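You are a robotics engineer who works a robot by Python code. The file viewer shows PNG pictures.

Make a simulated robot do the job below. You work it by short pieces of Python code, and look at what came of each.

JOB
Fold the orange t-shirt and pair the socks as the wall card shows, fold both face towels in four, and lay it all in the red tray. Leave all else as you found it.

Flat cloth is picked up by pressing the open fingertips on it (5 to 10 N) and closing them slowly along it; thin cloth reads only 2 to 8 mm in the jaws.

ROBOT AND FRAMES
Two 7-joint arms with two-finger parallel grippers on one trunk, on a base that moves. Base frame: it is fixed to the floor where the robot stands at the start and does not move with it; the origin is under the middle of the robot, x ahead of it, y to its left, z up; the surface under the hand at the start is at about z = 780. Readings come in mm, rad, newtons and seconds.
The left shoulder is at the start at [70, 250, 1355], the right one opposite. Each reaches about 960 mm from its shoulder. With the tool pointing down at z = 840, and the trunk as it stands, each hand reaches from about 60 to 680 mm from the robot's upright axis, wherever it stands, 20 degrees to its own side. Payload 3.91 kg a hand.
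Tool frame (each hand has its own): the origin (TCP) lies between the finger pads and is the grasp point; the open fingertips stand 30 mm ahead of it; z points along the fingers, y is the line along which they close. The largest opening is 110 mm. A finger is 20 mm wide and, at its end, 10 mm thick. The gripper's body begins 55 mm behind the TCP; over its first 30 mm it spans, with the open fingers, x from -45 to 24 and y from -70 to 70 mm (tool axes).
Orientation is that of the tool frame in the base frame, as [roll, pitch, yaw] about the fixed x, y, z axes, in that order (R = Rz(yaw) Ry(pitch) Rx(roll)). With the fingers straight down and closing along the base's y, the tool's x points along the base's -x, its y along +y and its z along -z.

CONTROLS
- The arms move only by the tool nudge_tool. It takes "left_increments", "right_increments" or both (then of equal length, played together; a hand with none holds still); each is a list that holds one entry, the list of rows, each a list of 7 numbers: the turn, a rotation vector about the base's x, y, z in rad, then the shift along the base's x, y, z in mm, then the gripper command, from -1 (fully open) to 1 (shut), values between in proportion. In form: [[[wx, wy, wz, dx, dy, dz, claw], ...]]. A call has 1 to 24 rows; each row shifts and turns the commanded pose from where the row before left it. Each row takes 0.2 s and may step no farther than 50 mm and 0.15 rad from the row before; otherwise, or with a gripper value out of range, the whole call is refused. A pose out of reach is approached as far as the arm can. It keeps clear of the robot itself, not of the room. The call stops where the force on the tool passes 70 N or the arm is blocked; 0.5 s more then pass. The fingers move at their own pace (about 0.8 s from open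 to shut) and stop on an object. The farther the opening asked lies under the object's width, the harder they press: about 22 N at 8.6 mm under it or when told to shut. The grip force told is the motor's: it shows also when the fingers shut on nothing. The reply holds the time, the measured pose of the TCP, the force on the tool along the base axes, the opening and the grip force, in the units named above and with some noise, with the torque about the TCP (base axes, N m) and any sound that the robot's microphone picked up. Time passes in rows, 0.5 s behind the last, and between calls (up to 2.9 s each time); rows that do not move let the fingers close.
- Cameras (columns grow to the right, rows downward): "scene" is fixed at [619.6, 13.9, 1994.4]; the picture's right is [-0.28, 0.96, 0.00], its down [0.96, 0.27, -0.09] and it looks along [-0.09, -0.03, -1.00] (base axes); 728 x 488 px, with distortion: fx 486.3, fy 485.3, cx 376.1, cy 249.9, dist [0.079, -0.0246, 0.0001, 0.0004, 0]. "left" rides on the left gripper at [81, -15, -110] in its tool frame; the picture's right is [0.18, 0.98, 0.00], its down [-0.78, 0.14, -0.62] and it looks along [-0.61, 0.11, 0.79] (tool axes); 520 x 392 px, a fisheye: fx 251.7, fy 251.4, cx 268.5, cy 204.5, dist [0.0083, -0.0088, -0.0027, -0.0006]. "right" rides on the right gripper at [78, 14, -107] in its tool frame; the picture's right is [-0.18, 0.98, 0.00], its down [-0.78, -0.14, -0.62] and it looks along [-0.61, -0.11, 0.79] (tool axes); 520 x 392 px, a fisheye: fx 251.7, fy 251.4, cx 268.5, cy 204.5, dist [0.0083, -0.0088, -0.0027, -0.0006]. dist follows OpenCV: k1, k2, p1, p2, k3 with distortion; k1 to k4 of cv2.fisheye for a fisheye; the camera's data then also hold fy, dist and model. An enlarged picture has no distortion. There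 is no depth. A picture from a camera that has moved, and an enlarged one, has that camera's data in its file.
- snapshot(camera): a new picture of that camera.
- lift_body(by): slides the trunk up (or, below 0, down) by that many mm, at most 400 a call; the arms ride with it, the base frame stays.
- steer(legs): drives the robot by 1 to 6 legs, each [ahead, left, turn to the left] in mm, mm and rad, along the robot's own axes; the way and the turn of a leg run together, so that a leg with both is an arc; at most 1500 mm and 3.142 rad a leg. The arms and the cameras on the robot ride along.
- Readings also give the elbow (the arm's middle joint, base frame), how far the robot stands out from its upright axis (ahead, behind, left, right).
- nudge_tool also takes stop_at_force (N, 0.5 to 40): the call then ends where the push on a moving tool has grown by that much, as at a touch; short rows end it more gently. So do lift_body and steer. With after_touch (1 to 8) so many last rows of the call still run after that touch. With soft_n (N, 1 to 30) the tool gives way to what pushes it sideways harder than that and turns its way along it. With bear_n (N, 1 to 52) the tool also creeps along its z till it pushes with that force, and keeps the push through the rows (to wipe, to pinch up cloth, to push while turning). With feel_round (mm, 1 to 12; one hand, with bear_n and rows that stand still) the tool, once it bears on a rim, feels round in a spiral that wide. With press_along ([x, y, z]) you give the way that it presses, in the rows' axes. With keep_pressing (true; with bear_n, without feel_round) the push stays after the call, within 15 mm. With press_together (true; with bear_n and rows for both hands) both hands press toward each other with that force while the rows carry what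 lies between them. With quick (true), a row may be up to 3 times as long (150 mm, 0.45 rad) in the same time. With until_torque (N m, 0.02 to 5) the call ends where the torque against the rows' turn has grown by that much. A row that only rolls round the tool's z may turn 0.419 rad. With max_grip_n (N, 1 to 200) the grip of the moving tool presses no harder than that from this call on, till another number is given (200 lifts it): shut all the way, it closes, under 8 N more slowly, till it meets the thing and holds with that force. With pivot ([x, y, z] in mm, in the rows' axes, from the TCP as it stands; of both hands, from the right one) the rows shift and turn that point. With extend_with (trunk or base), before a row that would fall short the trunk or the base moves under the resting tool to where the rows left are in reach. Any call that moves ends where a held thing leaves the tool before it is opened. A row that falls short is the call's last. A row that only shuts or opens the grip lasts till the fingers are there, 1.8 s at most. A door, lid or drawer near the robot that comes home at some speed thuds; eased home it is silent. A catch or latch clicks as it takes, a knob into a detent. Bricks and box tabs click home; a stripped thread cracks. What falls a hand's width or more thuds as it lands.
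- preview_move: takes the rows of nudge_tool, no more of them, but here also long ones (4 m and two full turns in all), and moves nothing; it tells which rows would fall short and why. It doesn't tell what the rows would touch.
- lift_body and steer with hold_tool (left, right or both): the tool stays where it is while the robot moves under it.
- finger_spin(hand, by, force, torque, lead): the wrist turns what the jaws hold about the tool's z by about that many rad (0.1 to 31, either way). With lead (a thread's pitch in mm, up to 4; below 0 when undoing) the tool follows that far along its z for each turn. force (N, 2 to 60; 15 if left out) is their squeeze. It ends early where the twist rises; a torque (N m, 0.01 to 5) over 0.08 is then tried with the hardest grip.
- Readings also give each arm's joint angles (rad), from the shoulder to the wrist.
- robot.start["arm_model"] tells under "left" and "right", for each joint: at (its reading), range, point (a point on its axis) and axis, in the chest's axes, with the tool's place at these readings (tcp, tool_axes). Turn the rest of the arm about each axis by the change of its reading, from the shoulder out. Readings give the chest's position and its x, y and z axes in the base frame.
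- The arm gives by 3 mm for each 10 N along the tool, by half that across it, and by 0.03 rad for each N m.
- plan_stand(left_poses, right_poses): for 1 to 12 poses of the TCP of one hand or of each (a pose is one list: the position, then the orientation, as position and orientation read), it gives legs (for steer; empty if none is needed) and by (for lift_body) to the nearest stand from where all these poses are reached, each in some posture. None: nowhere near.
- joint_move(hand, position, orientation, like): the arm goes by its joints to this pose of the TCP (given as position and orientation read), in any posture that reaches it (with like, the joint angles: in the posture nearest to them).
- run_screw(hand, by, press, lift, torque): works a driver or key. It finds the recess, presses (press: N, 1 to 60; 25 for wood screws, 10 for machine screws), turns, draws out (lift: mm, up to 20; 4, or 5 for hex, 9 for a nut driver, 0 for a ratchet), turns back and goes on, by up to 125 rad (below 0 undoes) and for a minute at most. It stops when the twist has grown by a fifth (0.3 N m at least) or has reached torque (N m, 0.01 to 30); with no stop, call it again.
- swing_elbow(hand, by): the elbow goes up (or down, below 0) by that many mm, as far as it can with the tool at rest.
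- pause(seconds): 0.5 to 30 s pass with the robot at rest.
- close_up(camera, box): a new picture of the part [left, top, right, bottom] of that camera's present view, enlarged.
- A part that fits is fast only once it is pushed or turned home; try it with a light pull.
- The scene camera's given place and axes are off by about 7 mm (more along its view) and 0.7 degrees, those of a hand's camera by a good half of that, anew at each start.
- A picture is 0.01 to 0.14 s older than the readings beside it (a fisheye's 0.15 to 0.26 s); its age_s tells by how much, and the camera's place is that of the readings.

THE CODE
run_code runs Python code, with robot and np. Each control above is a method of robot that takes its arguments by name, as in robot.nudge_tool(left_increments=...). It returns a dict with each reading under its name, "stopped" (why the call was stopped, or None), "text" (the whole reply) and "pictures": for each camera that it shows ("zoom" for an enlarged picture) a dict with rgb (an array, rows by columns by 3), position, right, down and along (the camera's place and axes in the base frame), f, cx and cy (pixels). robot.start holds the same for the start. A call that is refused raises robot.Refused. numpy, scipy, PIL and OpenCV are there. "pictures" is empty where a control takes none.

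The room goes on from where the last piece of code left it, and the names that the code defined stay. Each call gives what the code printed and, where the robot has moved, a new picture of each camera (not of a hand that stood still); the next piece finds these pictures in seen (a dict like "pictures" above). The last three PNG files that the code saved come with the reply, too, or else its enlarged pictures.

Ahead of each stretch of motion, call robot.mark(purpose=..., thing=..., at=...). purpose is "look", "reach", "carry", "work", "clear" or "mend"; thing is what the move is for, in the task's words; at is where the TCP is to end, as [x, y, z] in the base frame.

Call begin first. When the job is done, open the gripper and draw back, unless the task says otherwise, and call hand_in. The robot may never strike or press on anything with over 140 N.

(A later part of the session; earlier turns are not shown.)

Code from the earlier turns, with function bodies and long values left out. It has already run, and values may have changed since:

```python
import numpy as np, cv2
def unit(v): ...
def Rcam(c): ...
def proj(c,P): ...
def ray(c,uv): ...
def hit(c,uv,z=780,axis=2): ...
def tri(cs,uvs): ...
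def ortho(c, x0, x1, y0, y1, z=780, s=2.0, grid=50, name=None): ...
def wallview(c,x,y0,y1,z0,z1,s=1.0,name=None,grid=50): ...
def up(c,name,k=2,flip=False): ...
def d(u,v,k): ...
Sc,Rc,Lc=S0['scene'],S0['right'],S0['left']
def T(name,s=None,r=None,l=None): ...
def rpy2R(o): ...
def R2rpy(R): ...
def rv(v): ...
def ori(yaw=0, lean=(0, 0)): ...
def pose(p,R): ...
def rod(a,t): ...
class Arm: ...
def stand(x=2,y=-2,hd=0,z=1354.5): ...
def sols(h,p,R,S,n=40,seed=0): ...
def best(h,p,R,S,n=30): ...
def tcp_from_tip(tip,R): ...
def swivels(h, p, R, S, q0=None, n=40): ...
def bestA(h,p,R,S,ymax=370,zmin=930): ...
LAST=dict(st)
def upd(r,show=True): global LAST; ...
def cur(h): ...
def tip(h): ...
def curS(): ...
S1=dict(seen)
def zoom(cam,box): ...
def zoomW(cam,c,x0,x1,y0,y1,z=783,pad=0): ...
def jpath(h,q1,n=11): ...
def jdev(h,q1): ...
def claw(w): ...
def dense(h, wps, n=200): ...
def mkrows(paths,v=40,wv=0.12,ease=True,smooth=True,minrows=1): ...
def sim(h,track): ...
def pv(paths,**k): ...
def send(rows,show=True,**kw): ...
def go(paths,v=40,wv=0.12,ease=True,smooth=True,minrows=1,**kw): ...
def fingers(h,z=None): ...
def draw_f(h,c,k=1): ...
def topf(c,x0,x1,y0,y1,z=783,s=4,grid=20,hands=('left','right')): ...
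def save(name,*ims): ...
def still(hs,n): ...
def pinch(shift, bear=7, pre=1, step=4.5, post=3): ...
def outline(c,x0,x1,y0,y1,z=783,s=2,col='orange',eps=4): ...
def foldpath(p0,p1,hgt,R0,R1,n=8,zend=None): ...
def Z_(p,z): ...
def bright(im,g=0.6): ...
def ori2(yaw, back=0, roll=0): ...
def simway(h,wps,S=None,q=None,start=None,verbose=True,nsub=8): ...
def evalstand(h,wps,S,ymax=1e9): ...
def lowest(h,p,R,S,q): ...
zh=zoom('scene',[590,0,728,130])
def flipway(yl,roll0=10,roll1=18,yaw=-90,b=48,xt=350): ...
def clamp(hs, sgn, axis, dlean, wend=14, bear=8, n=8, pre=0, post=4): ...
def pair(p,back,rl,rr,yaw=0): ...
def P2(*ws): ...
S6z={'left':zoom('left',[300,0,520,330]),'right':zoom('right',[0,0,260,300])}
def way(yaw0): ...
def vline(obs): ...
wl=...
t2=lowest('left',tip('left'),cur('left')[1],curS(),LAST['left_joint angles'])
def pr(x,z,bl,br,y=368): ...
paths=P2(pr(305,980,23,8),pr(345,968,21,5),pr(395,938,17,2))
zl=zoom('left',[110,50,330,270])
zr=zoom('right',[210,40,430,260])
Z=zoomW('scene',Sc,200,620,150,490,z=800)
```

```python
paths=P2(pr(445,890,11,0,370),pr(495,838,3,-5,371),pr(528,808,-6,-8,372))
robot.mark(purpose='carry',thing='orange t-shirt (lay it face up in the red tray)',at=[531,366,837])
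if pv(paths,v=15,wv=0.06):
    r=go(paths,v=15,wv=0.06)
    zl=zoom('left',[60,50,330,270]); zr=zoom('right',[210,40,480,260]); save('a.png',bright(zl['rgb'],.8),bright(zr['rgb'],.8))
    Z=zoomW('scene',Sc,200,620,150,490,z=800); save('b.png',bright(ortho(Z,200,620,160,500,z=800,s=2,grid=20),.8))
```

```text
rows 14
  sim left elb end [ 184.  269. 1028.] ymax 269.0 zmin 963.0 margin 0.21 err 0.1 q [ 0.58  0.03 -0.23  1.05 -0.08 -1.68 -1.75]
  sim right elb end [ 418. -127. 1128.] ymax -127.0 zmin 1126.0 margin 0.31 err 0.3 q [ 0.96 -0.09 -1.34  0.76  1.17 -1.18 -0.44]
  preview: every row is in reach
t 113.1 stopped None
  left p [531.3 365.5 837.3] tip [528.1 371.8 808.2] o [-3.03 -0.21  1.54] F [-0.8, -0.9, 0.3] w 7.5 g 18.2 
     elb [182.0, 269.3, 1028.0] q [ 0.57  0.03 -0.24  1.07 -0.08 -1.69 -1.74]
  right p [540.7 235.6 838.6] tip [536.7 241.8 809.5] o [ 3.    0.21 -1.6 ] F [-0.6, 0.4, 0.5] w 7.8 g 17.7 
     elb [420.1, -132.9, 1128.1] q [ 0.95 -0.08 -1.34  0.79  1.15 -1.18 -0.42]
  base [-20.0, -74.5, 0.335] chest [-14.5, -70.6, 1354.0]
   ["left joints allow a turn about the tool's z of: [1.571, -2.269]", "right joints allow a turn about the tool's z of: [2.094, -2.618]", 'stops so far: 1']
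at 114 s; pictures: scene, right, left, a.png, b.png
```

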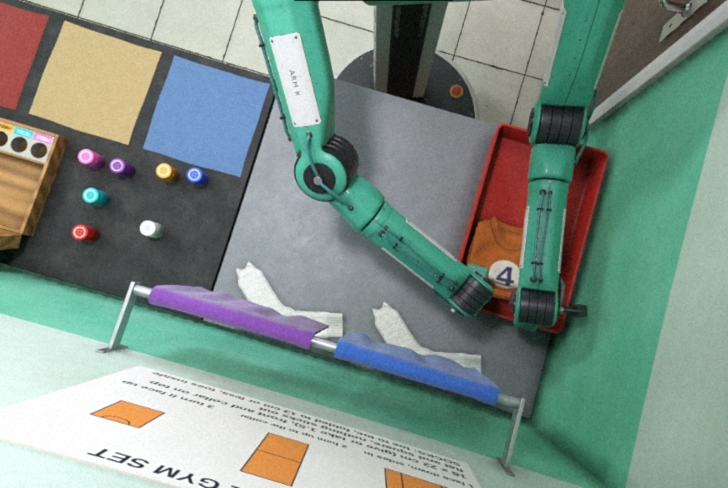

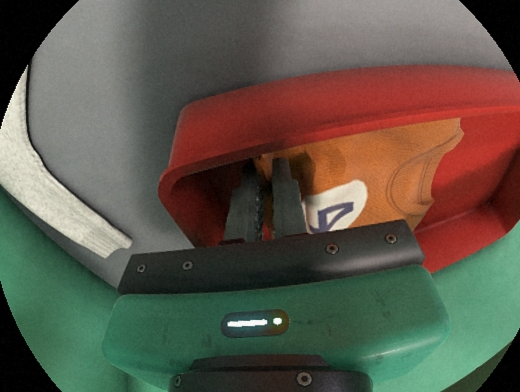

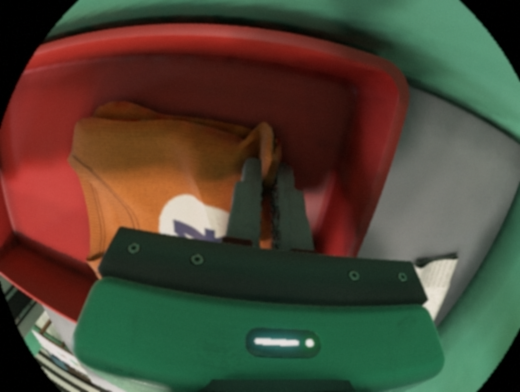

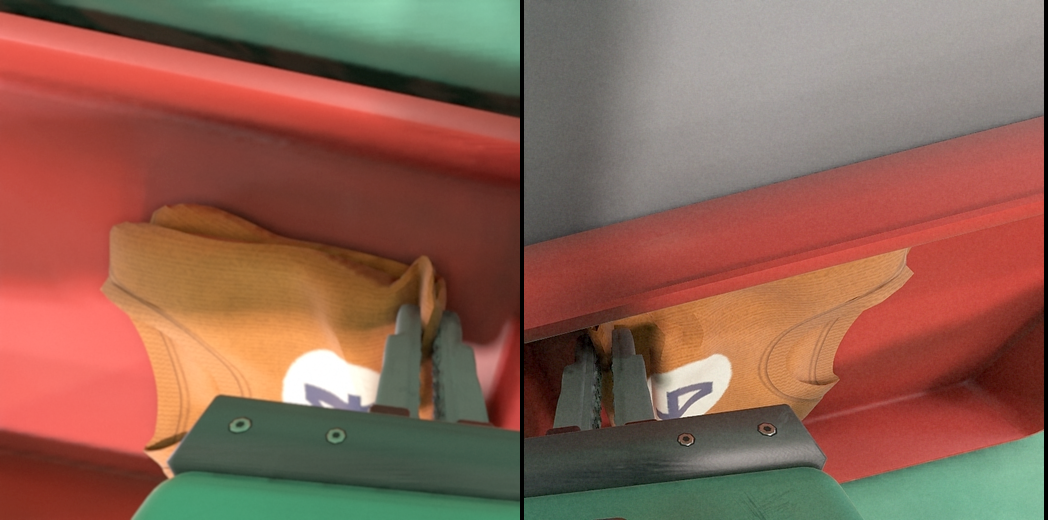

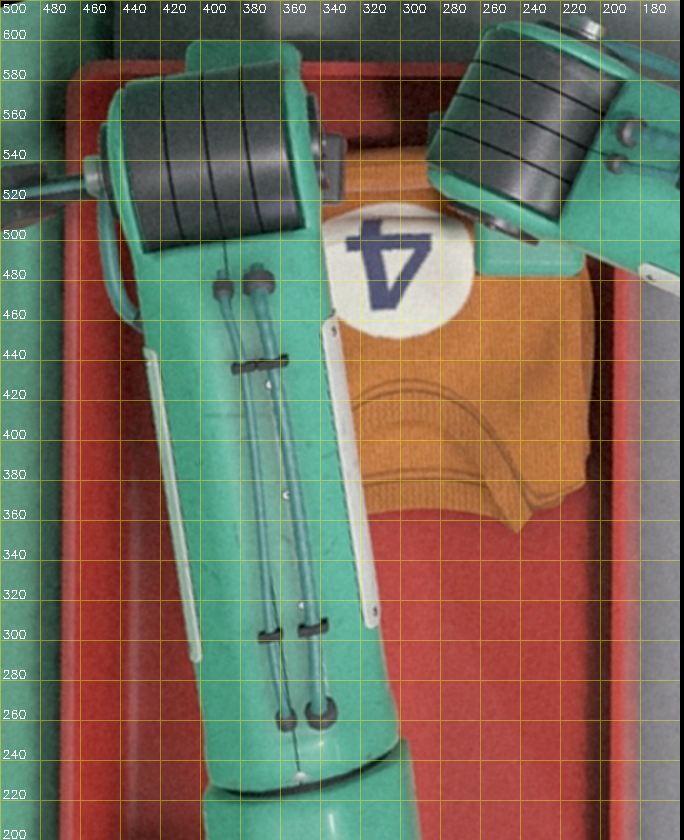

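```python
robot.mark(purpose='clear',thing='orange t-shirt (let go in the red tray)',at=[530,330,925])
paths={'left':[([531,372,804],ori2(-90,-6,12),20),([536,372,812],ori2(-90,-3,12),32),([538,368,860],ori2(-90,4,12),34),([545,325,900],ori2(-70,16,8),36)],
       'right':[([539,242,805],ori2(90,-8,12),20),([544,242,813],ori2(90,-4,12),32),([546,236,861],ori2(90,2,12),34),([545,140,900],ori2(70,12,8),36)]}
if pv(paths,v=20,wv=0.1):
    r=go(paths,v=20,wv=0.1)
    zl=zoom('left',[90,0,380,270]); save('a.png',bright(zl['rgb'],.8))
    Z=zoomW('scene',Sc,300,620,150,490,z=800); save('b.png',bright(ortho(Z,300,620,160,480,z=797,s=2.6,grid=20),.8))
```

```text
rows 10
  sim left elb end [141. 218. 995.] ymax 270.0 zmin 995.0 margin 0.32 err 0.2 q [ 0.41 -0.06 -0.1   1.53 -0.1  -1.64 -1.44]
  sim right elb end [ 467. -259. 1143.] ymax -127.0 zmin 1128.0 margin 0.31 err 0.2 q [ 0.99  0.26 -1.41  1.49  0.81 -1.37  0.32]
  preview: every row is in reach
t 116.8 stopped None
  left p [536.7 320.9 928.1] tip [544.8 325.  899.5] o [ 2.84 -0.03  1.94] F [-0.4, -0.2, 0.0] w 35.5 g 0.1 
     elb [137.9, 215.9, 993.9] q [ 0.4  -0.07 -0.1   1.54 -0.1  -1.64 -1.45]
  right p [538.5 136.2 928.7] tip [544.5 140.5 899.6] o [-3.   0.2 -1.9] F [-0.5, -0.2, 0.1] w 35.9 g 0.0 
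     elb [466.9, -260.9, 1141.9] q [ 0.99  0.27 -1.41  1.51  0.81 -1.37  0.33]
  base [-20.0, -74.5, 0.335] chest [-14.4, -71.4, 1353.8]
   ["left joints allow a turn about the tool's z of: [2.443, -0.349]", "right joints allow a turn about the tool's z of: [3.316, -3.665]", 'stops so far: 1']
at 117 s; pictures: scene, right, left, a.png, b.png
```

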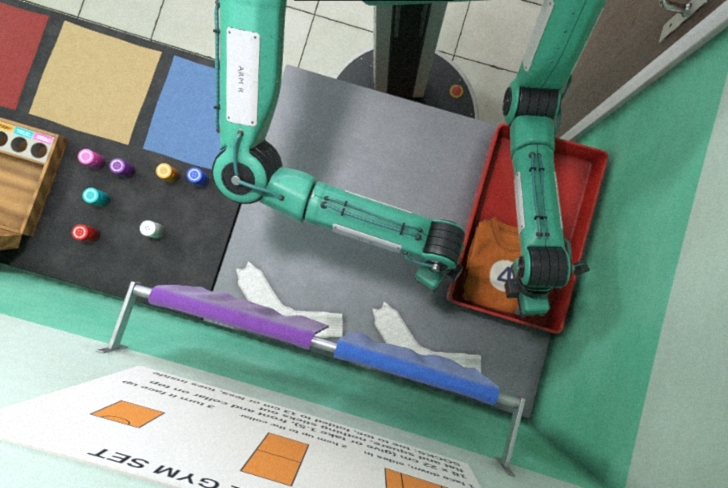

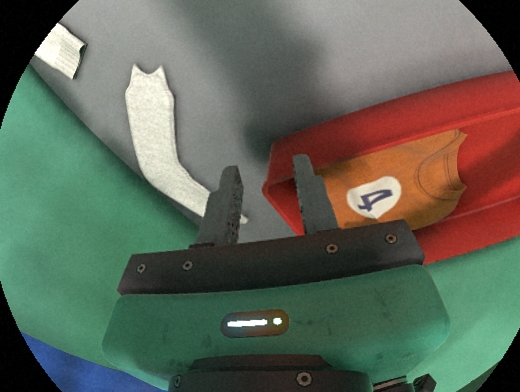

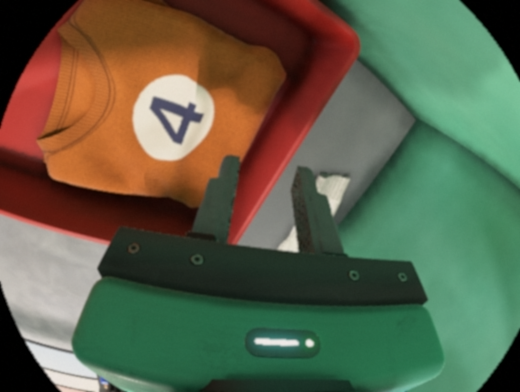

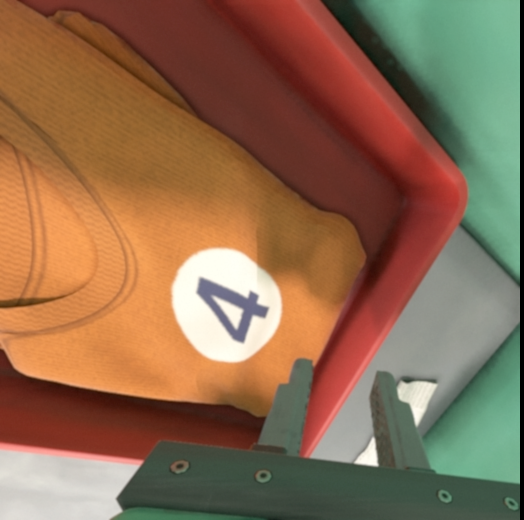

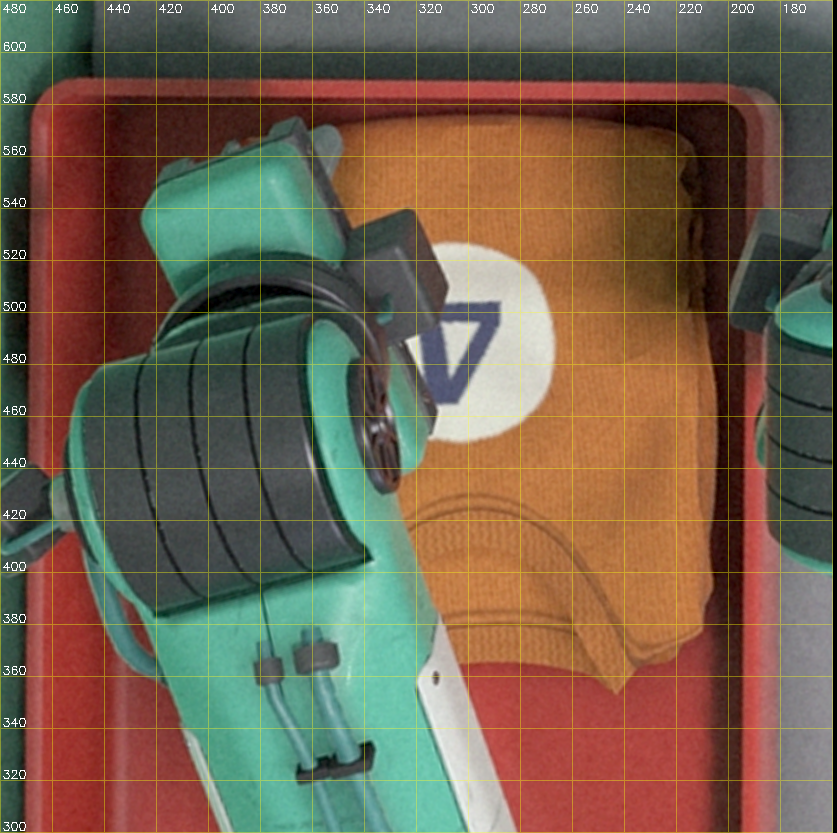

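```python
S9=dict(seen)
zl=zoom('left',[20,0,320,250])
save('a.png',bright(ortho(seen['left'],330,610,170,450,z=798,s=2.6,grid=20),.8))
_=outline(seen['left'],330,610,170,450,z=798)
save('b.png',ortho(S1['left'],600,820,-360,330,z=784,s=1.8,grid=20))
save('c.png',ortho(S1['right'],600,820,-360,330,z=782,s=1.8,grid=20))
```

```text
(550,208) (551,232) (548,253) (555,260) (552,282) (557,288) (566,289) (574,278) (566,390) (542,403) (510,397) (464,400) (440,399) (433,403) (402,392) (359,384) (354,362) (346,352) (358,338) (364,302) (362,268) (350,240) (361,229) (360,218) (368,202) (378,197) (444,200) (500,210) (512,216) (516,213) (526,214) (543,208) (548,212)
  rect [460. 302.] [225. 204.] 2.9 fill 0.85
at 117 s; pictures: a.png, b.png, c.png
```

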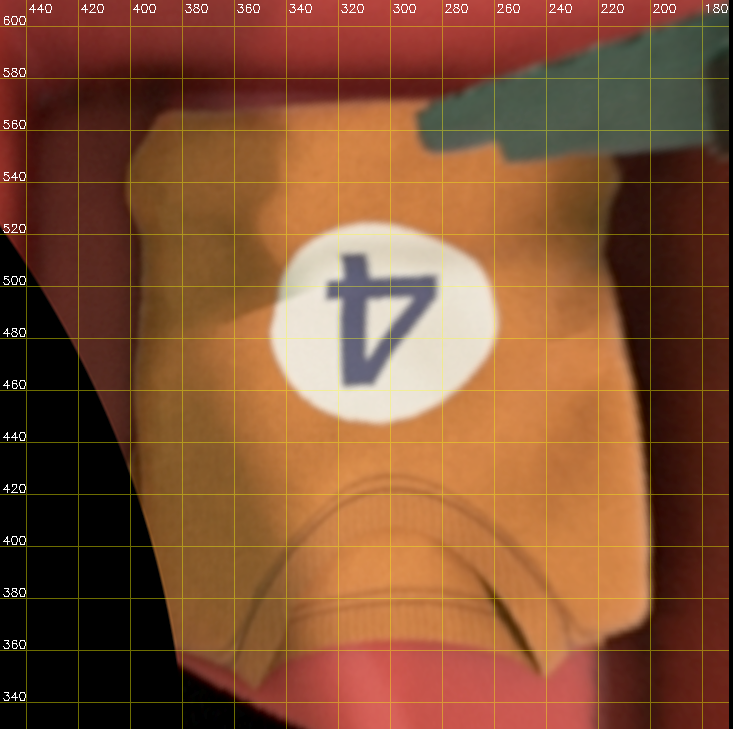

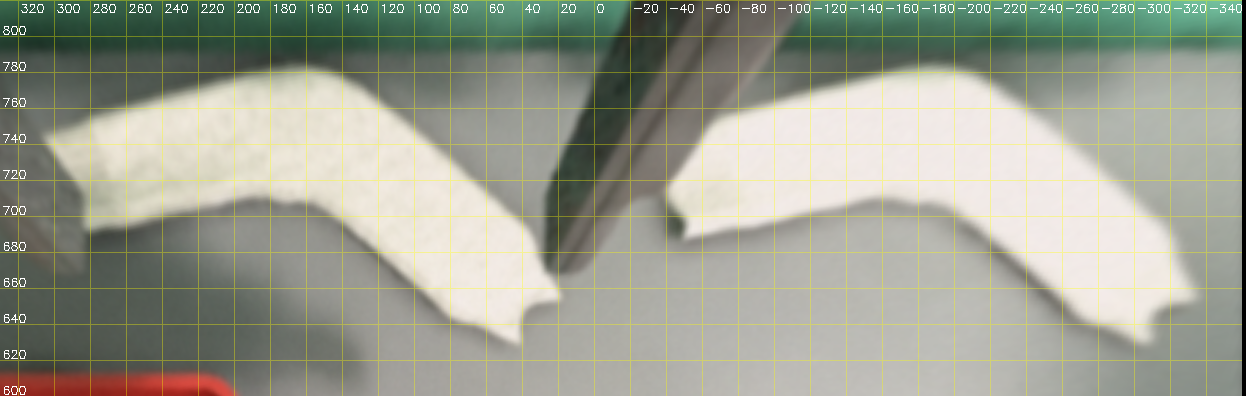

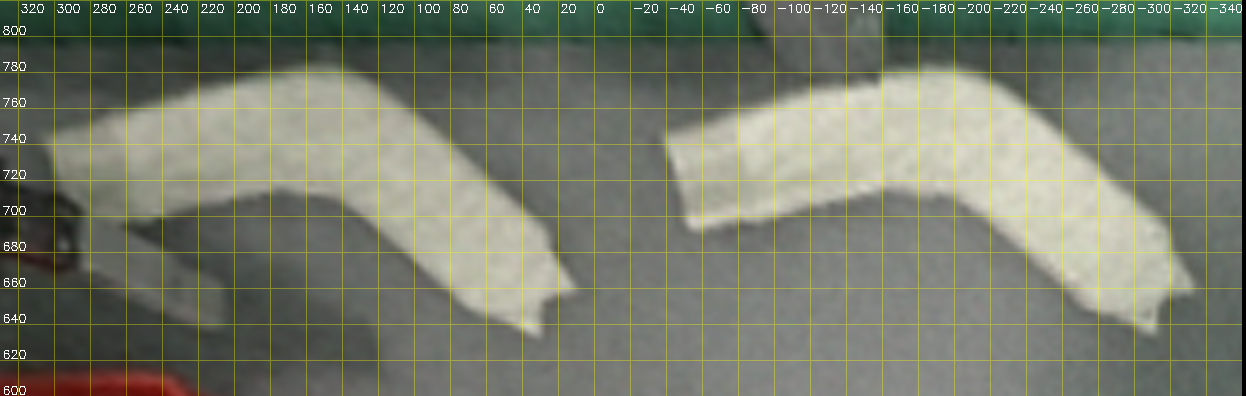

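```python
robot.mark(purpose='reach',thing='left sock',at=[637,116,928])
r=upd(robot.steer(legs=[[0,0,-0.335]]))
Z=zoomW('scene',Sc,300,620,150,490,z=800); save('b.png',bright(ortho(Z,300,620,160,480,z=797,s=2.6,grid=20),.8)); _=outline(Z,300,620,160,480,z=797)
def oriL(yaw,lean,dirv):
    dv=unit([dirv[0],dirv[1],0]); return rv(np.cross([0,0,1],dv)*np.radians(lean))@ori(yaw)
RLc=oriL(10,24,(-0.98,-0.18)); RRt=oriL(52,20,(-0.62,-0.785))
wl=[([680,230,880],oriL(-30,24,(-1,-0.2))),([712,285,830],RLc),([712,285,783],RLc),([695,110,835],RLc),([712,-67,790],RLc),([520,-20,800],oriL(24,10,(-1,0)))]
wr=[([640,20,870],RRt),([668,62,830],RRt),([668,62,783],RRt),([650,-113,835],RRt),([668,-290,790],RRt),([520,-250,800],oriL(-24,0,(-1,0)))]
simway('left',wl);_=simway('right',wr)
```

```text
t 118.4 stopped None
  left p [632.5 126.8 927.9] tip [641.5 128.2 899.3] o [ 2.83 -0.03  1.62] F [-0.4, -0.1, -0.1] w 35.5 g 0.1 
     elb [220.9, 152.0, 994.1] q [ 0.4  -0.07 -0.1   1.54 -0.1  -1.64 -1.45]
  right p [576.  -48.9 928.8] tip [583.1 -46.7 899.7] o [-3.    0.2  -2.22] F [-0.7, 0.0, -0.3] w 35.9 g 0.1 
     elb [383.1, -403.9, 1142.0] q [ 0.99  0.27 -1.41  1.51  0.81 -1.37  0.33]
  base [-19.7, -72.2, 0.01] chest [-14.0, -72.4, 1354.0]
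   ['stops so far: 1']
(564,220) (551,250) (550,265) (572,276) (576,276) (574,336) (565,390) (542,402) (514,396) (403,402) (366,386) (358,362) (348,348) (359,332) (366,298) (362,256) (352,242) (363,233) (368,218) (372,216) (371,212) (369,215) (364,211) (346,211) (426,208) (438,211) (434,208) (486,206) (484,208) (506,220) (552,218) (558,216)
  rect [462. 304.] [196. 230.] 90.0 fill 0.84
  left tip [680. 230. 880.] elb [ 240.  124. 1007.] ymax 149 wr [ 592.  213. 1081.] m 0.25(j2) err 0 q [ 0.45 -0.16  0.27  1.42 -0.24 -1.41 -0.78]
  left tip [712. 285. 830.] elb [ 282.  127. 1033.] ymax 127 wr [ 624.  269. 1031.] m 0.23(j2) err 0 q [ 0.58 -0.16  0.53  1.16 -0.31 -1.21 -0.26]
  left tip [712. 285. 783.] elb [ 281.  137. 1031.] ymax 137 wr [624. 269. 984.] m 0.24(j2) err 0 q [ 0.58 -0.14  0.54  1.03 -0.3  -1.09 -0.24]
  left tip [695. 110. 835.] elb [ 242.   31. 1036.] ymax 121 wr [ 607.   94. 1036.] m 0.00(j2) err 0 q [ 0.49 -0.4   0.36  1.25 -0.51 -1.2  -0.02]
  left tip [712. -67. 790.] elb [ 277.   25. 1064.] ymax 31 wr [624. -83. 991.] m 0.00(j2) err 0 q [ 0.61 -0.4  -0.01  0.77 -0.54 -1.06  0.53]
  left tip [520. -20. 800.] elb [114.  22. 992.] ymax 25 wr [ 482.  -20. 1017.] m 0.00(j2) err 0 q [ 0.12 -0.4  -0.09  1.53 -0.4  -1.51  0.51]
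  right tip [640.  20. 870.] elb [ 386. -341. 1131.] ymax -341 wr [ 593.  -39. 1077.] m 0.51(j2) err 0 q [ 0.97  0.11 -1.34  1.15  0.92 -1.11  0.12]
  right tip [668.  62. 830.] elb [ 383. -264. 1133.] ymax -264 wr [ 621.    3. 1037.] m 0.32(j2) err 0 q [ 0.97 -0.08 -1.33  0.79  0.95 -0.99 -0.02]
  right tip [668.  62. 783.] elb [ 370. -234. 1123.] ymax -234 wr [621.   3. 990.] m 0.24(j2) err 0 q [ 0.93 -0.16 -1.33  0.6   0.97 -0.89 -0.13]
  right tip [ 650. -113.  835.] elb [ 359. -439. 1123.] ymax -268 wr [ 603. -172. 1042.] m 0.33(j2) err 0 q [ 0.91  0.36 -1.31  1.25  0.99 -1.03 -0.04]
  right tip [ 668. -290.  790.] elb [ 320. -519. 1129.] ymax -452 wr [ 621. -349.  997.] m 0.79(j2) err 0 q [ 0.84  0.57 -1.25  1.14  1.21 -0.91 -0.42]
  right tip [ 520. -250.  800.] elb [ 280. -523. 1093.] ymax -523 wr [ 520. -250. 1020.] m 0.60(j6) err 0 q [ 0.68  0.58 -1.17  1.55  0.86 -1.41  1.31]
at 118 s; pictures: scene, right, left, b.png
```

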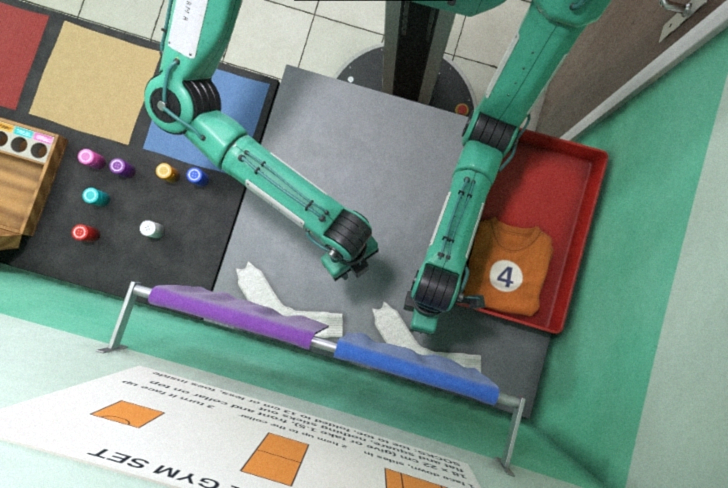

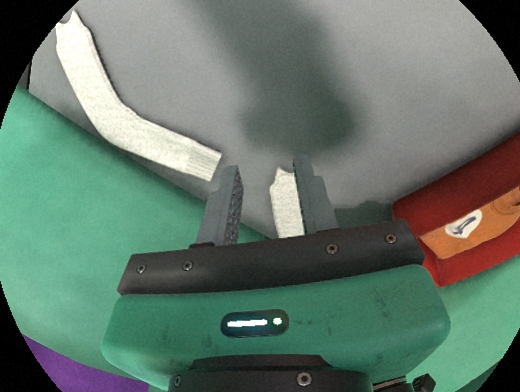

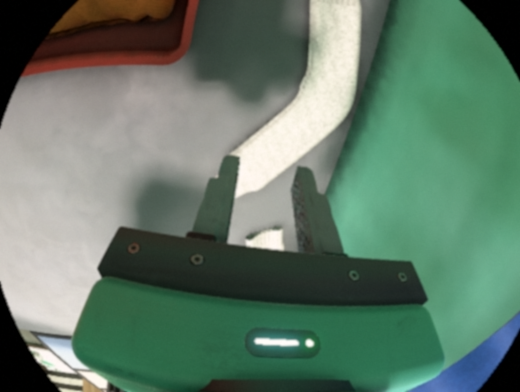

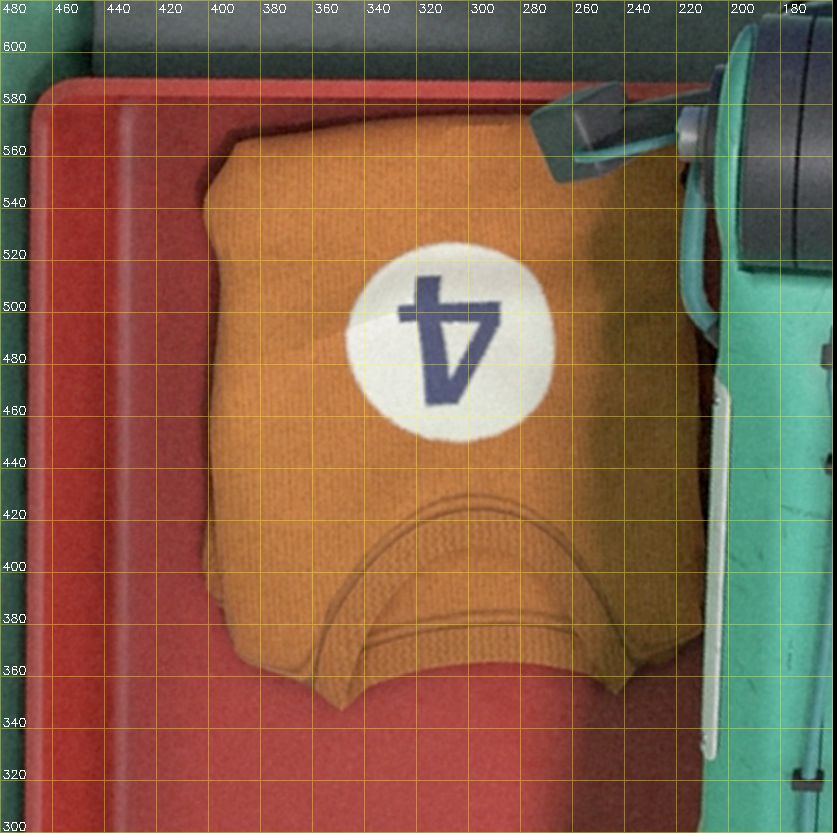

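```python
paths={'left':[([675,225,885],oriL(-35,22,(-1,-0.25)),36),([711,284,828],RLc,36)],'right':[([632,10,872],oriL(54,18,(-0.62,-0.785)),36),([668,62,828],RRt,36)]}
robot.mark(purpose='reach',thing='left sock (cuff and toe)',at=[699,282,855])
if pv(paths):
    r=go(paths)
    zl=zoom('left',[170,30,370,230]); zr=zoom('right',[170,30,370,230])
    save('b.png',topf(zl,640,780,210,350,783),topf(zr,600,740,-10,130,782))
```

```text
rows 16
  sim left elb end [ 280.  127. 1032.] ymax 152.0 zmin 995.0 margin 0.24 err 0.2 q [ 0.58 -0.16  0.53  1.16 -0.3  -1.21 -0.25]
  sim right elb end [ 383. -263. 1132.] ymax -263.0 zmin 1131.0 margin 0.32 err 0.3 q [ 0.97 -0.09 -1.33  0.78  0.95 -0.99 -0.02]
  preview: every row is in reach
t 122.6 stopped None
  left p [698.6 281.8 855.1] tip [710.6 284.1 827.7] o [ 3.14  0.42 -2.97] F [-0.9, 0.1, -0.2] w 35.5 g 0.2 
     elb [275.0, 126.1, 1029.1] q [ 0.56 -0.16  0.51  1.18 -0.3  -1.22 -0.25]
  right p [661.6  52.9 856.6] tip [668.   60.9 828.4] o [-3.14  0.35 -2.23] F [-1.0, -0.5, -0.1] w 35.9 g 0.0 
     elb [381.0, -269.0, 1129.0] q [ 0.96 -0.07 -1.32  0.82  0.92 -1.   -0.01]
  base [-19.7, -72.2, 0.01] chest [-13.5, -72.3, 1354.1]
   ["left joints allow a turn about the tool's z of: [3.665, -0.698]", "right joints allow a turn about the tool's z of: [3.316, -2.967]", 'stops so far: 1']
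at 123 s; pictures: scene, right, left, b.png
```

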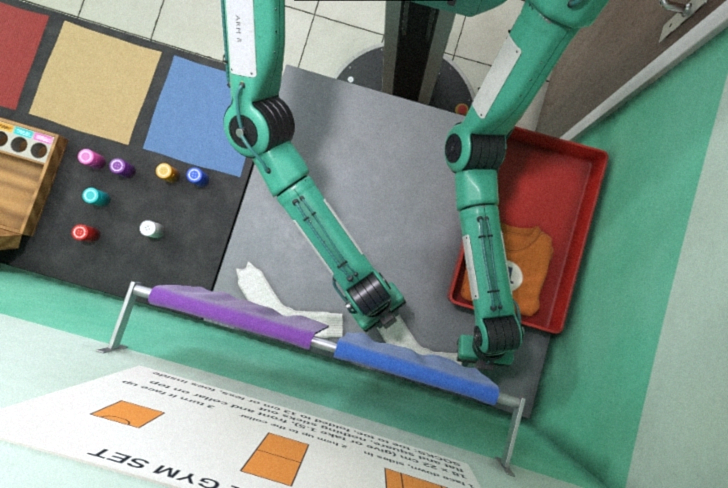

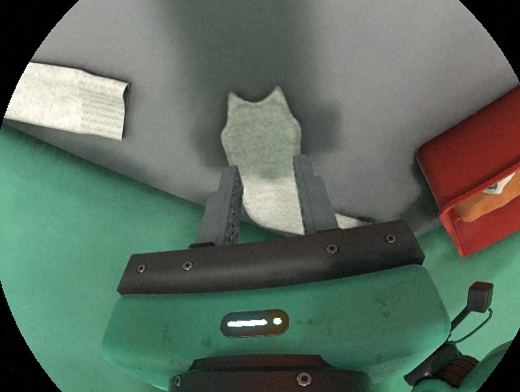

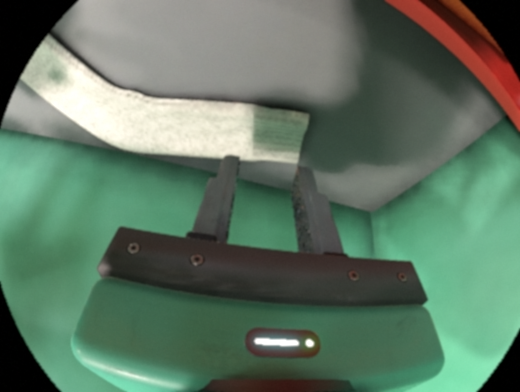

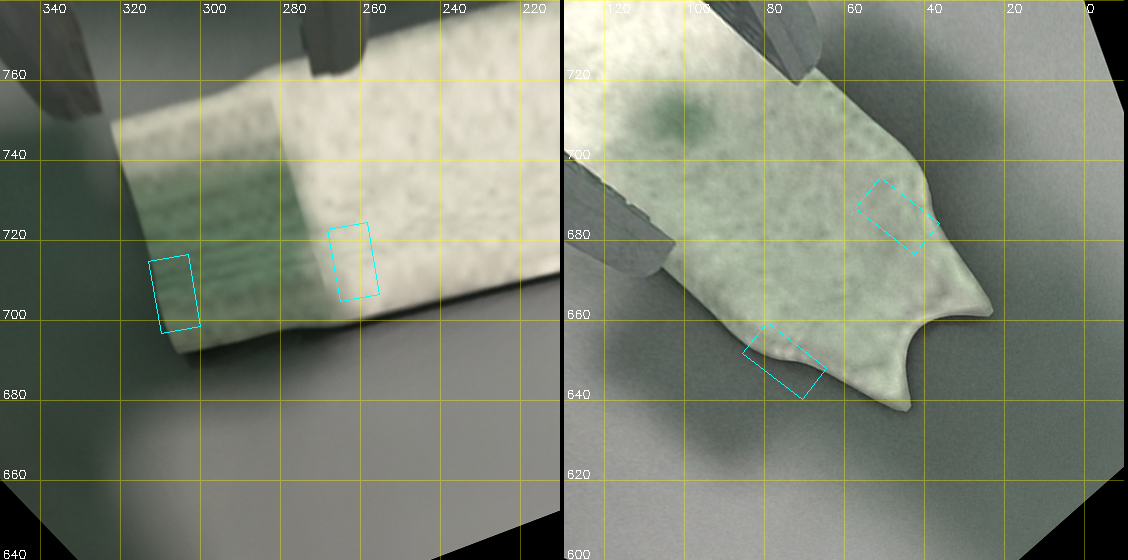

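```python
S10=dict(seen)
robot.mark(purpose='reach',thing='left sock (cuff and toe)',at=[710,285,815])
r=go({'left':[([719,286,794],RLc,36)],'right':[([675,66,795],RRt,36)]},v=16,show=False)
robot.mark(purpose='work',thing='left sock (pinch cuff and toe)',at=[710,273,815])
r=pinch({'left':[2,-12],'right':[0,0]},pre=7,bear=9)
zl=zoom('left',[190,90,350,250]); zr=zoom('right',[190,90,350,250]); save('b.png',zl['rgb'],zr['rgb'])
```

```text
t 127.6 stopped None
  left p [715.4 275.  812.2] tip [727.5 277.5 784.9] o [ 3.13  0.42 -2.97] F [-1.8, 2.1, 11.1] w 3.7 g 5.5 
     elb [289.0, 140.1, 1037.1] q [ 0.61 -0.13  0.51  0.98 -0.3  -1.07 -0.19]
  right p [672.8  62.3 814. ] tip [679.2  70.5 785.9] o [ 3.14  0.35 -2.24] F [-1.1, -0.6, 7.9] w 4.4 g 2.9 
     elb [368.2, -214.0, 1131.0] q [ 0.94 -0.22 -1.28  0.5   0.97 -0.87 -0.19]
  base [-19.7, -72.2, 0.01] chest [-16.1, -72.6, 1354.1]
   ['left_mean force: [-0.8, 2.34, 8.98]', 'right_mean force: [-1.78, -1.12, 8.83]', "left joints allow a turn about the tool's z of: [3.665, -2.269]", "right joints allow a turn about the tool's z of: [3.316, -2.793]", 'stops so far: 1']
at 128 s; pictures: scene, right, left, b.png
```

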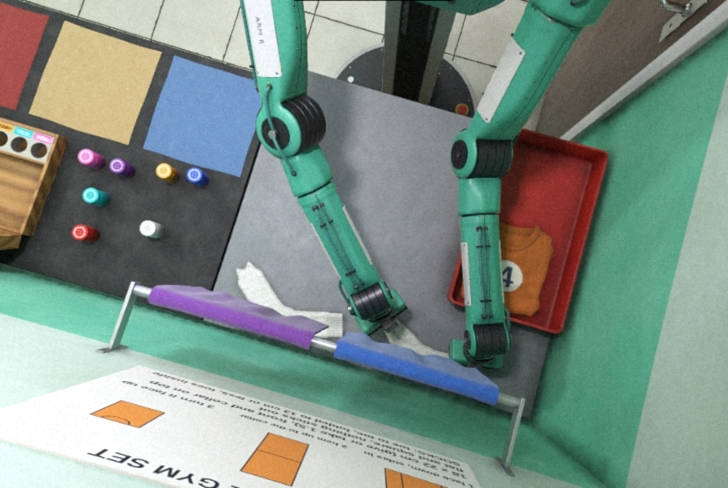

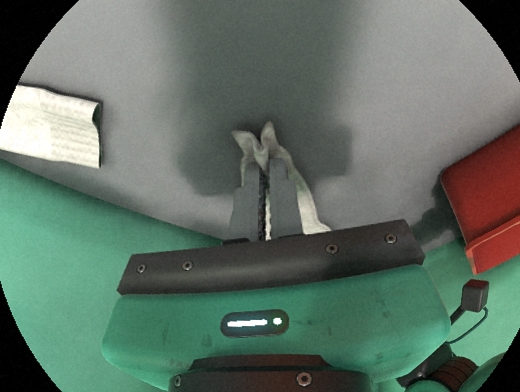

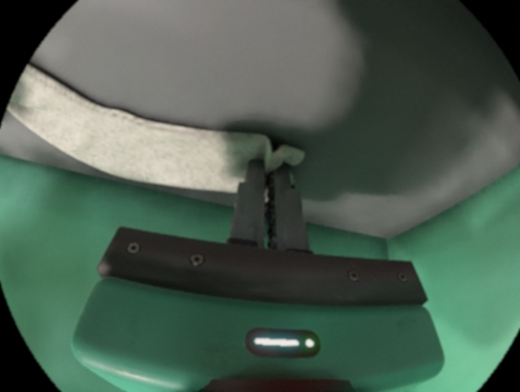

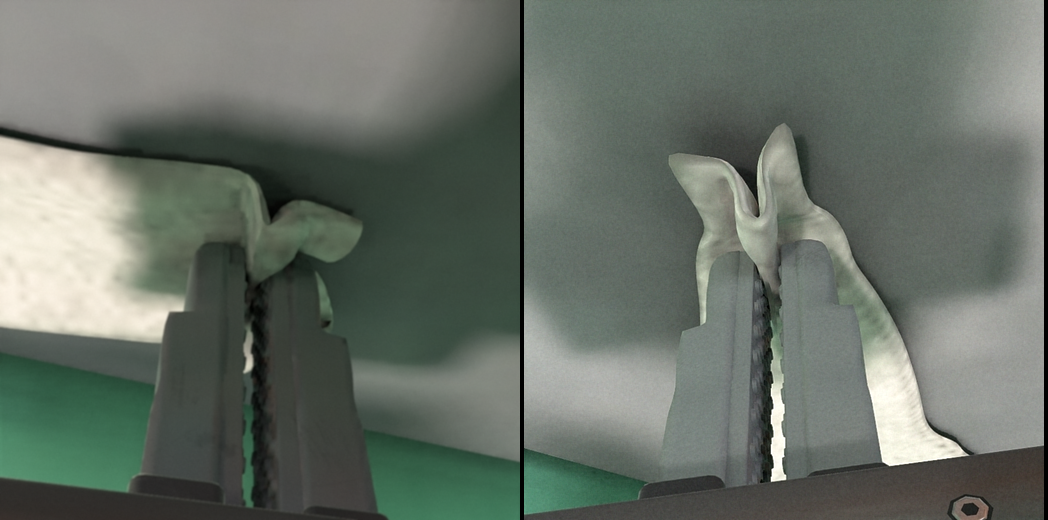

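```python
TL0,TR0=tip('left'),tip('right')
RLc2=oriL(10,32,(-0.98,-0.18)); RRt2=oriL(52,24,(-0.85,-0.5))
def off(dx,dy,dz,RL=None,RR=None): return ((TL0+[dx,dy,dz],RL,None),(TR0+[dx,dy,dz],RR,None))
paths=P2(off(-8,-10,45,RLc,RRt),off(-20,-110,75,RLc2,RRt2),off(-12,-270,75,RLc2,RRt2),off(6,-350,62,RLc2,RRt2))
robot.mark(purpose='carry',thing='left sock (onto the right sock)',at=[717,-75,872])
if pv(paths,v=28):
    r=go(paths,v=28)
    save('b.png',bright(ortho(seen['left'],600,820,-380,20,z=786,s=2.4,grid=20),.9))
    save('c.png',bright(ortho(seen['right'],600,820,-380,20,z=786,s=2.4,grid=20),.9))
```

```text
rows 16
  sim left elb end [ 268.   23. 1060.] ymax 143.0 zmin 1026.0 margin 0.0 err 0.3 q [ 0.59 -0.4  -0.1   0.9  -0.56 -1.07  0.56]
  sim right elb end [ 322. -537. 1153.] ymax -205.0 zmin 1126.0 margin 0.16 err 0.2 q [ 0.91  0.63 -1.3   1.32  1.01 -0.9  -0.18]
  preview: every row is in reach
t 132.3 stopped None
  left p [718.1 -77.3 866.5] tip [733.6 -74.7 841. ] o [-3.14  0.55 -2.97] F [-0.8, -0.4, -0.2] w 3.7 g 4.8 
     elb [288.0, 80.9, 1049.1] q [ 0.62 -0.23 -0.46  0.92 -0.27 -1.14  0.74]
  right p [ 674.2 -286.2  870.5] tip [ 684.6 -279.9  843.1] o [-2.98  0.39 -2.2 ] F [-0.9, -0.2, -0.2] w 4.1 g 2.0 
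     elb [320.2, -541.0, 1150.0] q [ 0.9   0.64 -1.29  1.34  0.99 -0.9  -0.16]
  base [-19.7, -72.2, 0.01] chest [-13.5, -74.7, 1353.7]
   ["left joints allow a turn about the tool's z of: [4.363, 0.0]", "right joints allow a turn about the tool's z of: [4.014, -2.967]", 'stops so far: 1']
at 132 s; pictures: scene, right, left, b.png, c.png
```

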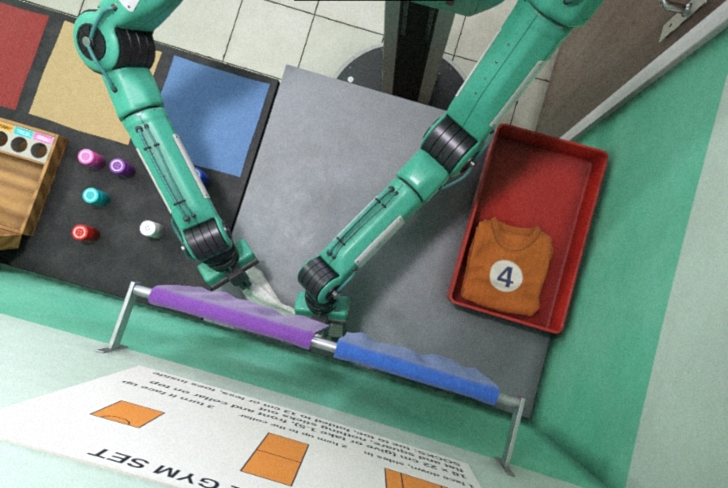

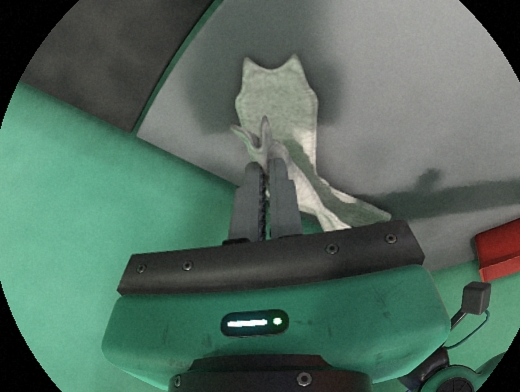

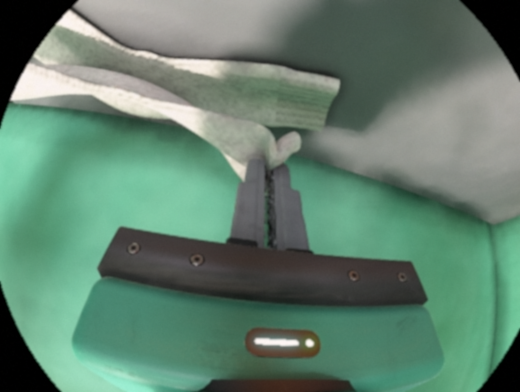

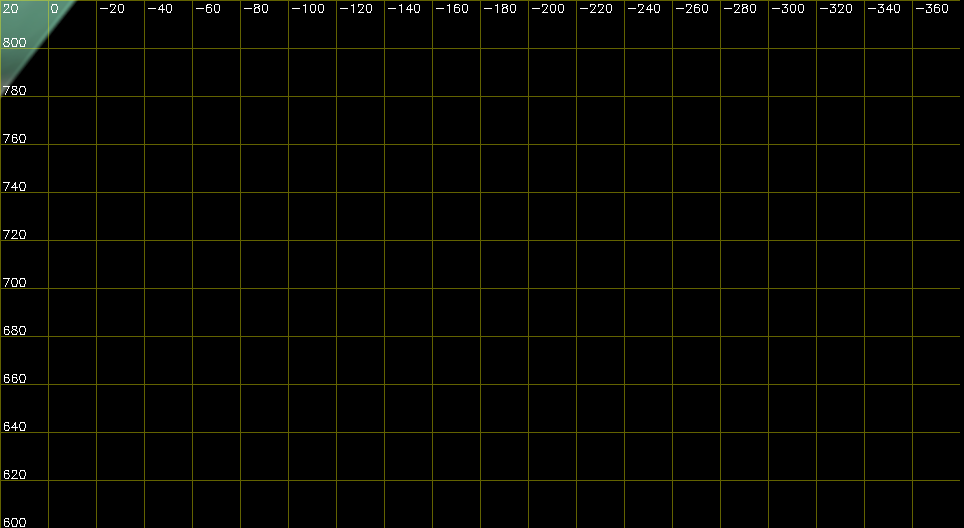

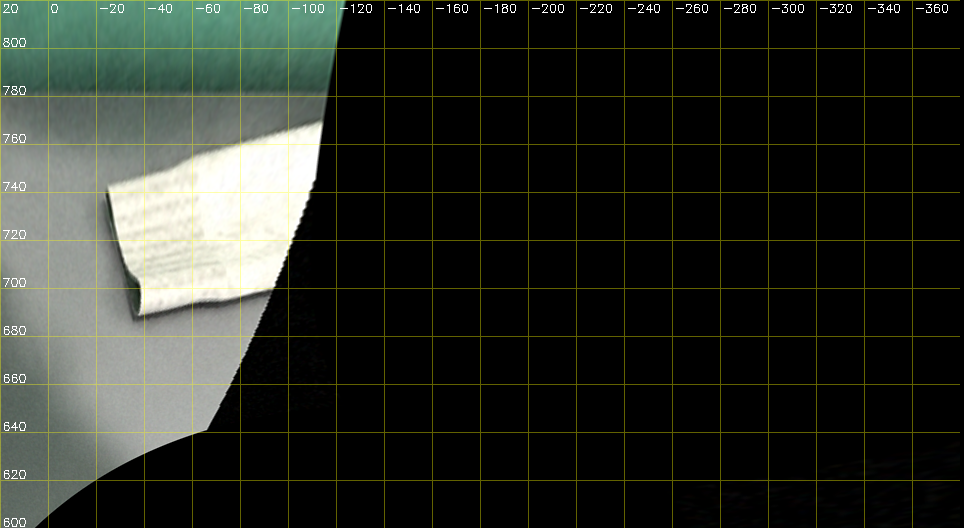

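```python
S11=dict(seen)
zl=zoom('left',[170,30,370,230]); zr=zoom('right',[170,30,370,230])
save('b.png',ortho(zl,640,780,210-353,350-353,783,4,20),ortho(zr,600,740,-10-353,130-353,782,4,20))
save('c.png',zoom('left',[0,0,330,220])['rgb'],zoom('right',[200,40,420,260])['rgb'])
Z=zoomW('scene',Sc,330,600,180,430,z=800); save('a.png',bright(ortho(Z,330,600,180,430,z=797,s=3.4,grid=20),.8)); _=outline(Z,330,600,180,430,z=797)
```

```text
(568,220) (575,260) (576,300) (574,340) (568,360) (567,385) (564,390) (543,402) (514,396) (402,402) (367,387) (357,361) (348,349) (360,330) (366,298) (362,256) (354,244) (365,234) (366,222) (377,210) (387,210) (393,206) (414,208) (462,204) (498,208) (561,212)
  rect [462. 303.] [228. 198.] -0.0 fill 0.88
at 132 s; pictures: b.png, c.png, a.png
```

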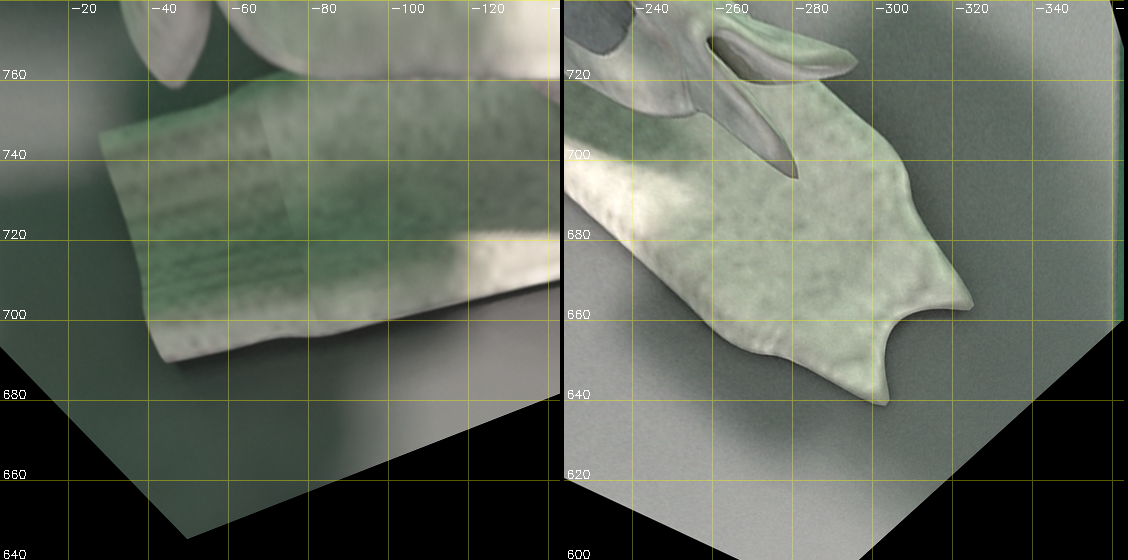

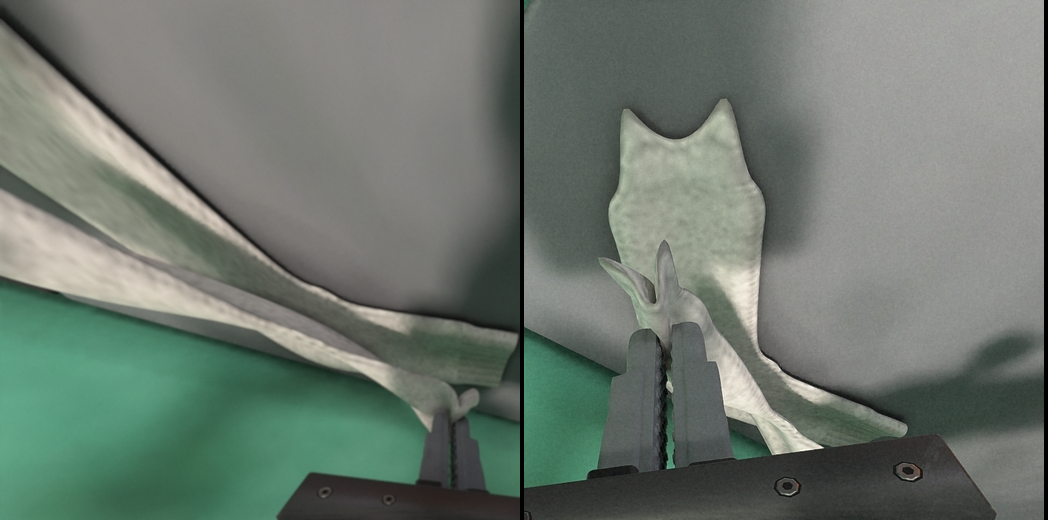

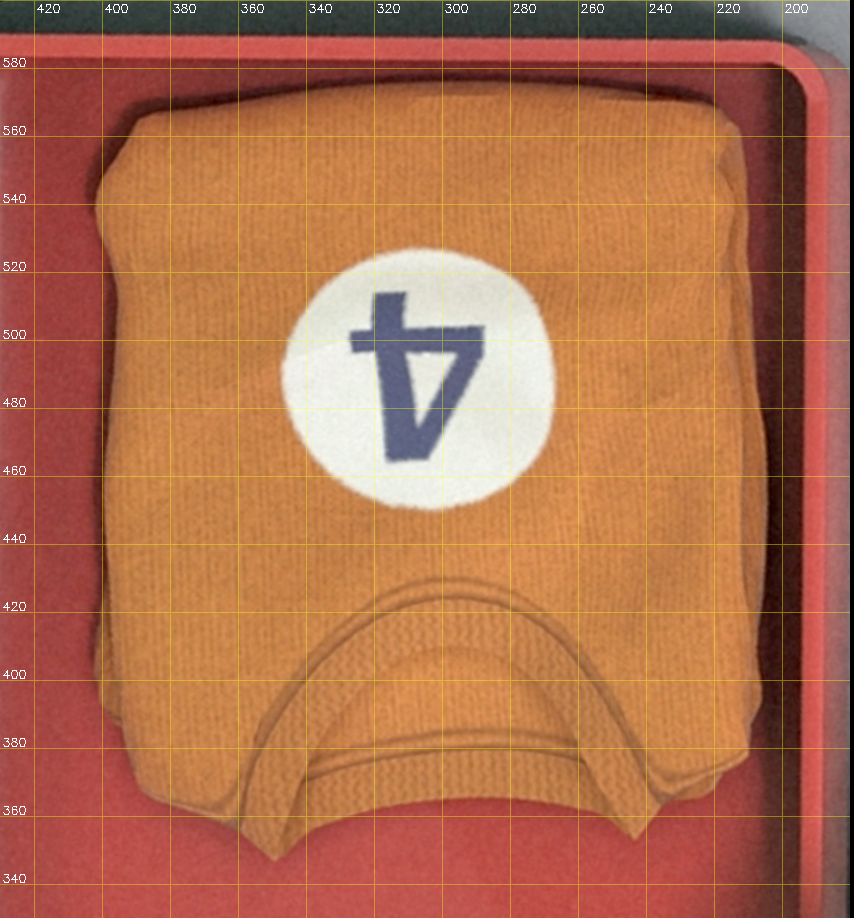

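```python
RLc3=oriL(10,26,(-0.98,-0.18))
paths={'left':[(TL0+[12,-350,38],RLc2,None),(TL0+[-3,-350,11],RLc3,None)],'right':[(TR0+[14,-348,38],RRt2,None),(TR0+[1,-348,11],RRt,None)]}
robot.mark(purpose='carry',thing='left sock (onto the right sock)',at=[712,-75,823])
r=go(paths,v=12)
save('c.png',zoom('left',[0,30,330,260])['rgb'],zoom('right',[200,70,420,290])['rgb'])
Z=zoomW('scene',Sc,600,800,-360,0); save('a.png',ortho(Z,600,800,-360,0,z=786,s=2.6,grid=20))
```

```text
t 134.0 stopped None
  left p [711.9 -74.  822.8] tip [724.7 -71.7 795.8] o [ 3.14  0.45 -2.97] F [0.1, -0.1, 0.4] w 3.7 g 6.1 
     elb [299.0, 75.1, 1059.9] q [ 0.66 -0.25 -0.43  0.76 -0.22 -1.1   0.73]
  right p [ 672.9 -285.2  825.1] tip [ 679.3 -277.1  796.9] o [-3.14  0.35 -2.23] F [-0.9, -0.4, 0.0] w 4.1 g 2.2 
     elb [328.1, -513.0, 1133.1] q [ 0.87  0.55 -1.27  1.13  1.2  -0.91 -0.39]
  base [-19.7, -72.2, 0.01] chest [-13.6, -74.7, 1353.7]
   ["left joints allow a turn about the tool's z of: [4.189, 0.0]", "right joints allow a turn about the tool's z of: [4.189, -2.618]", 'stops so far: 1']
at 134 s; pictures: scene, right, left, c.png, a.png
```

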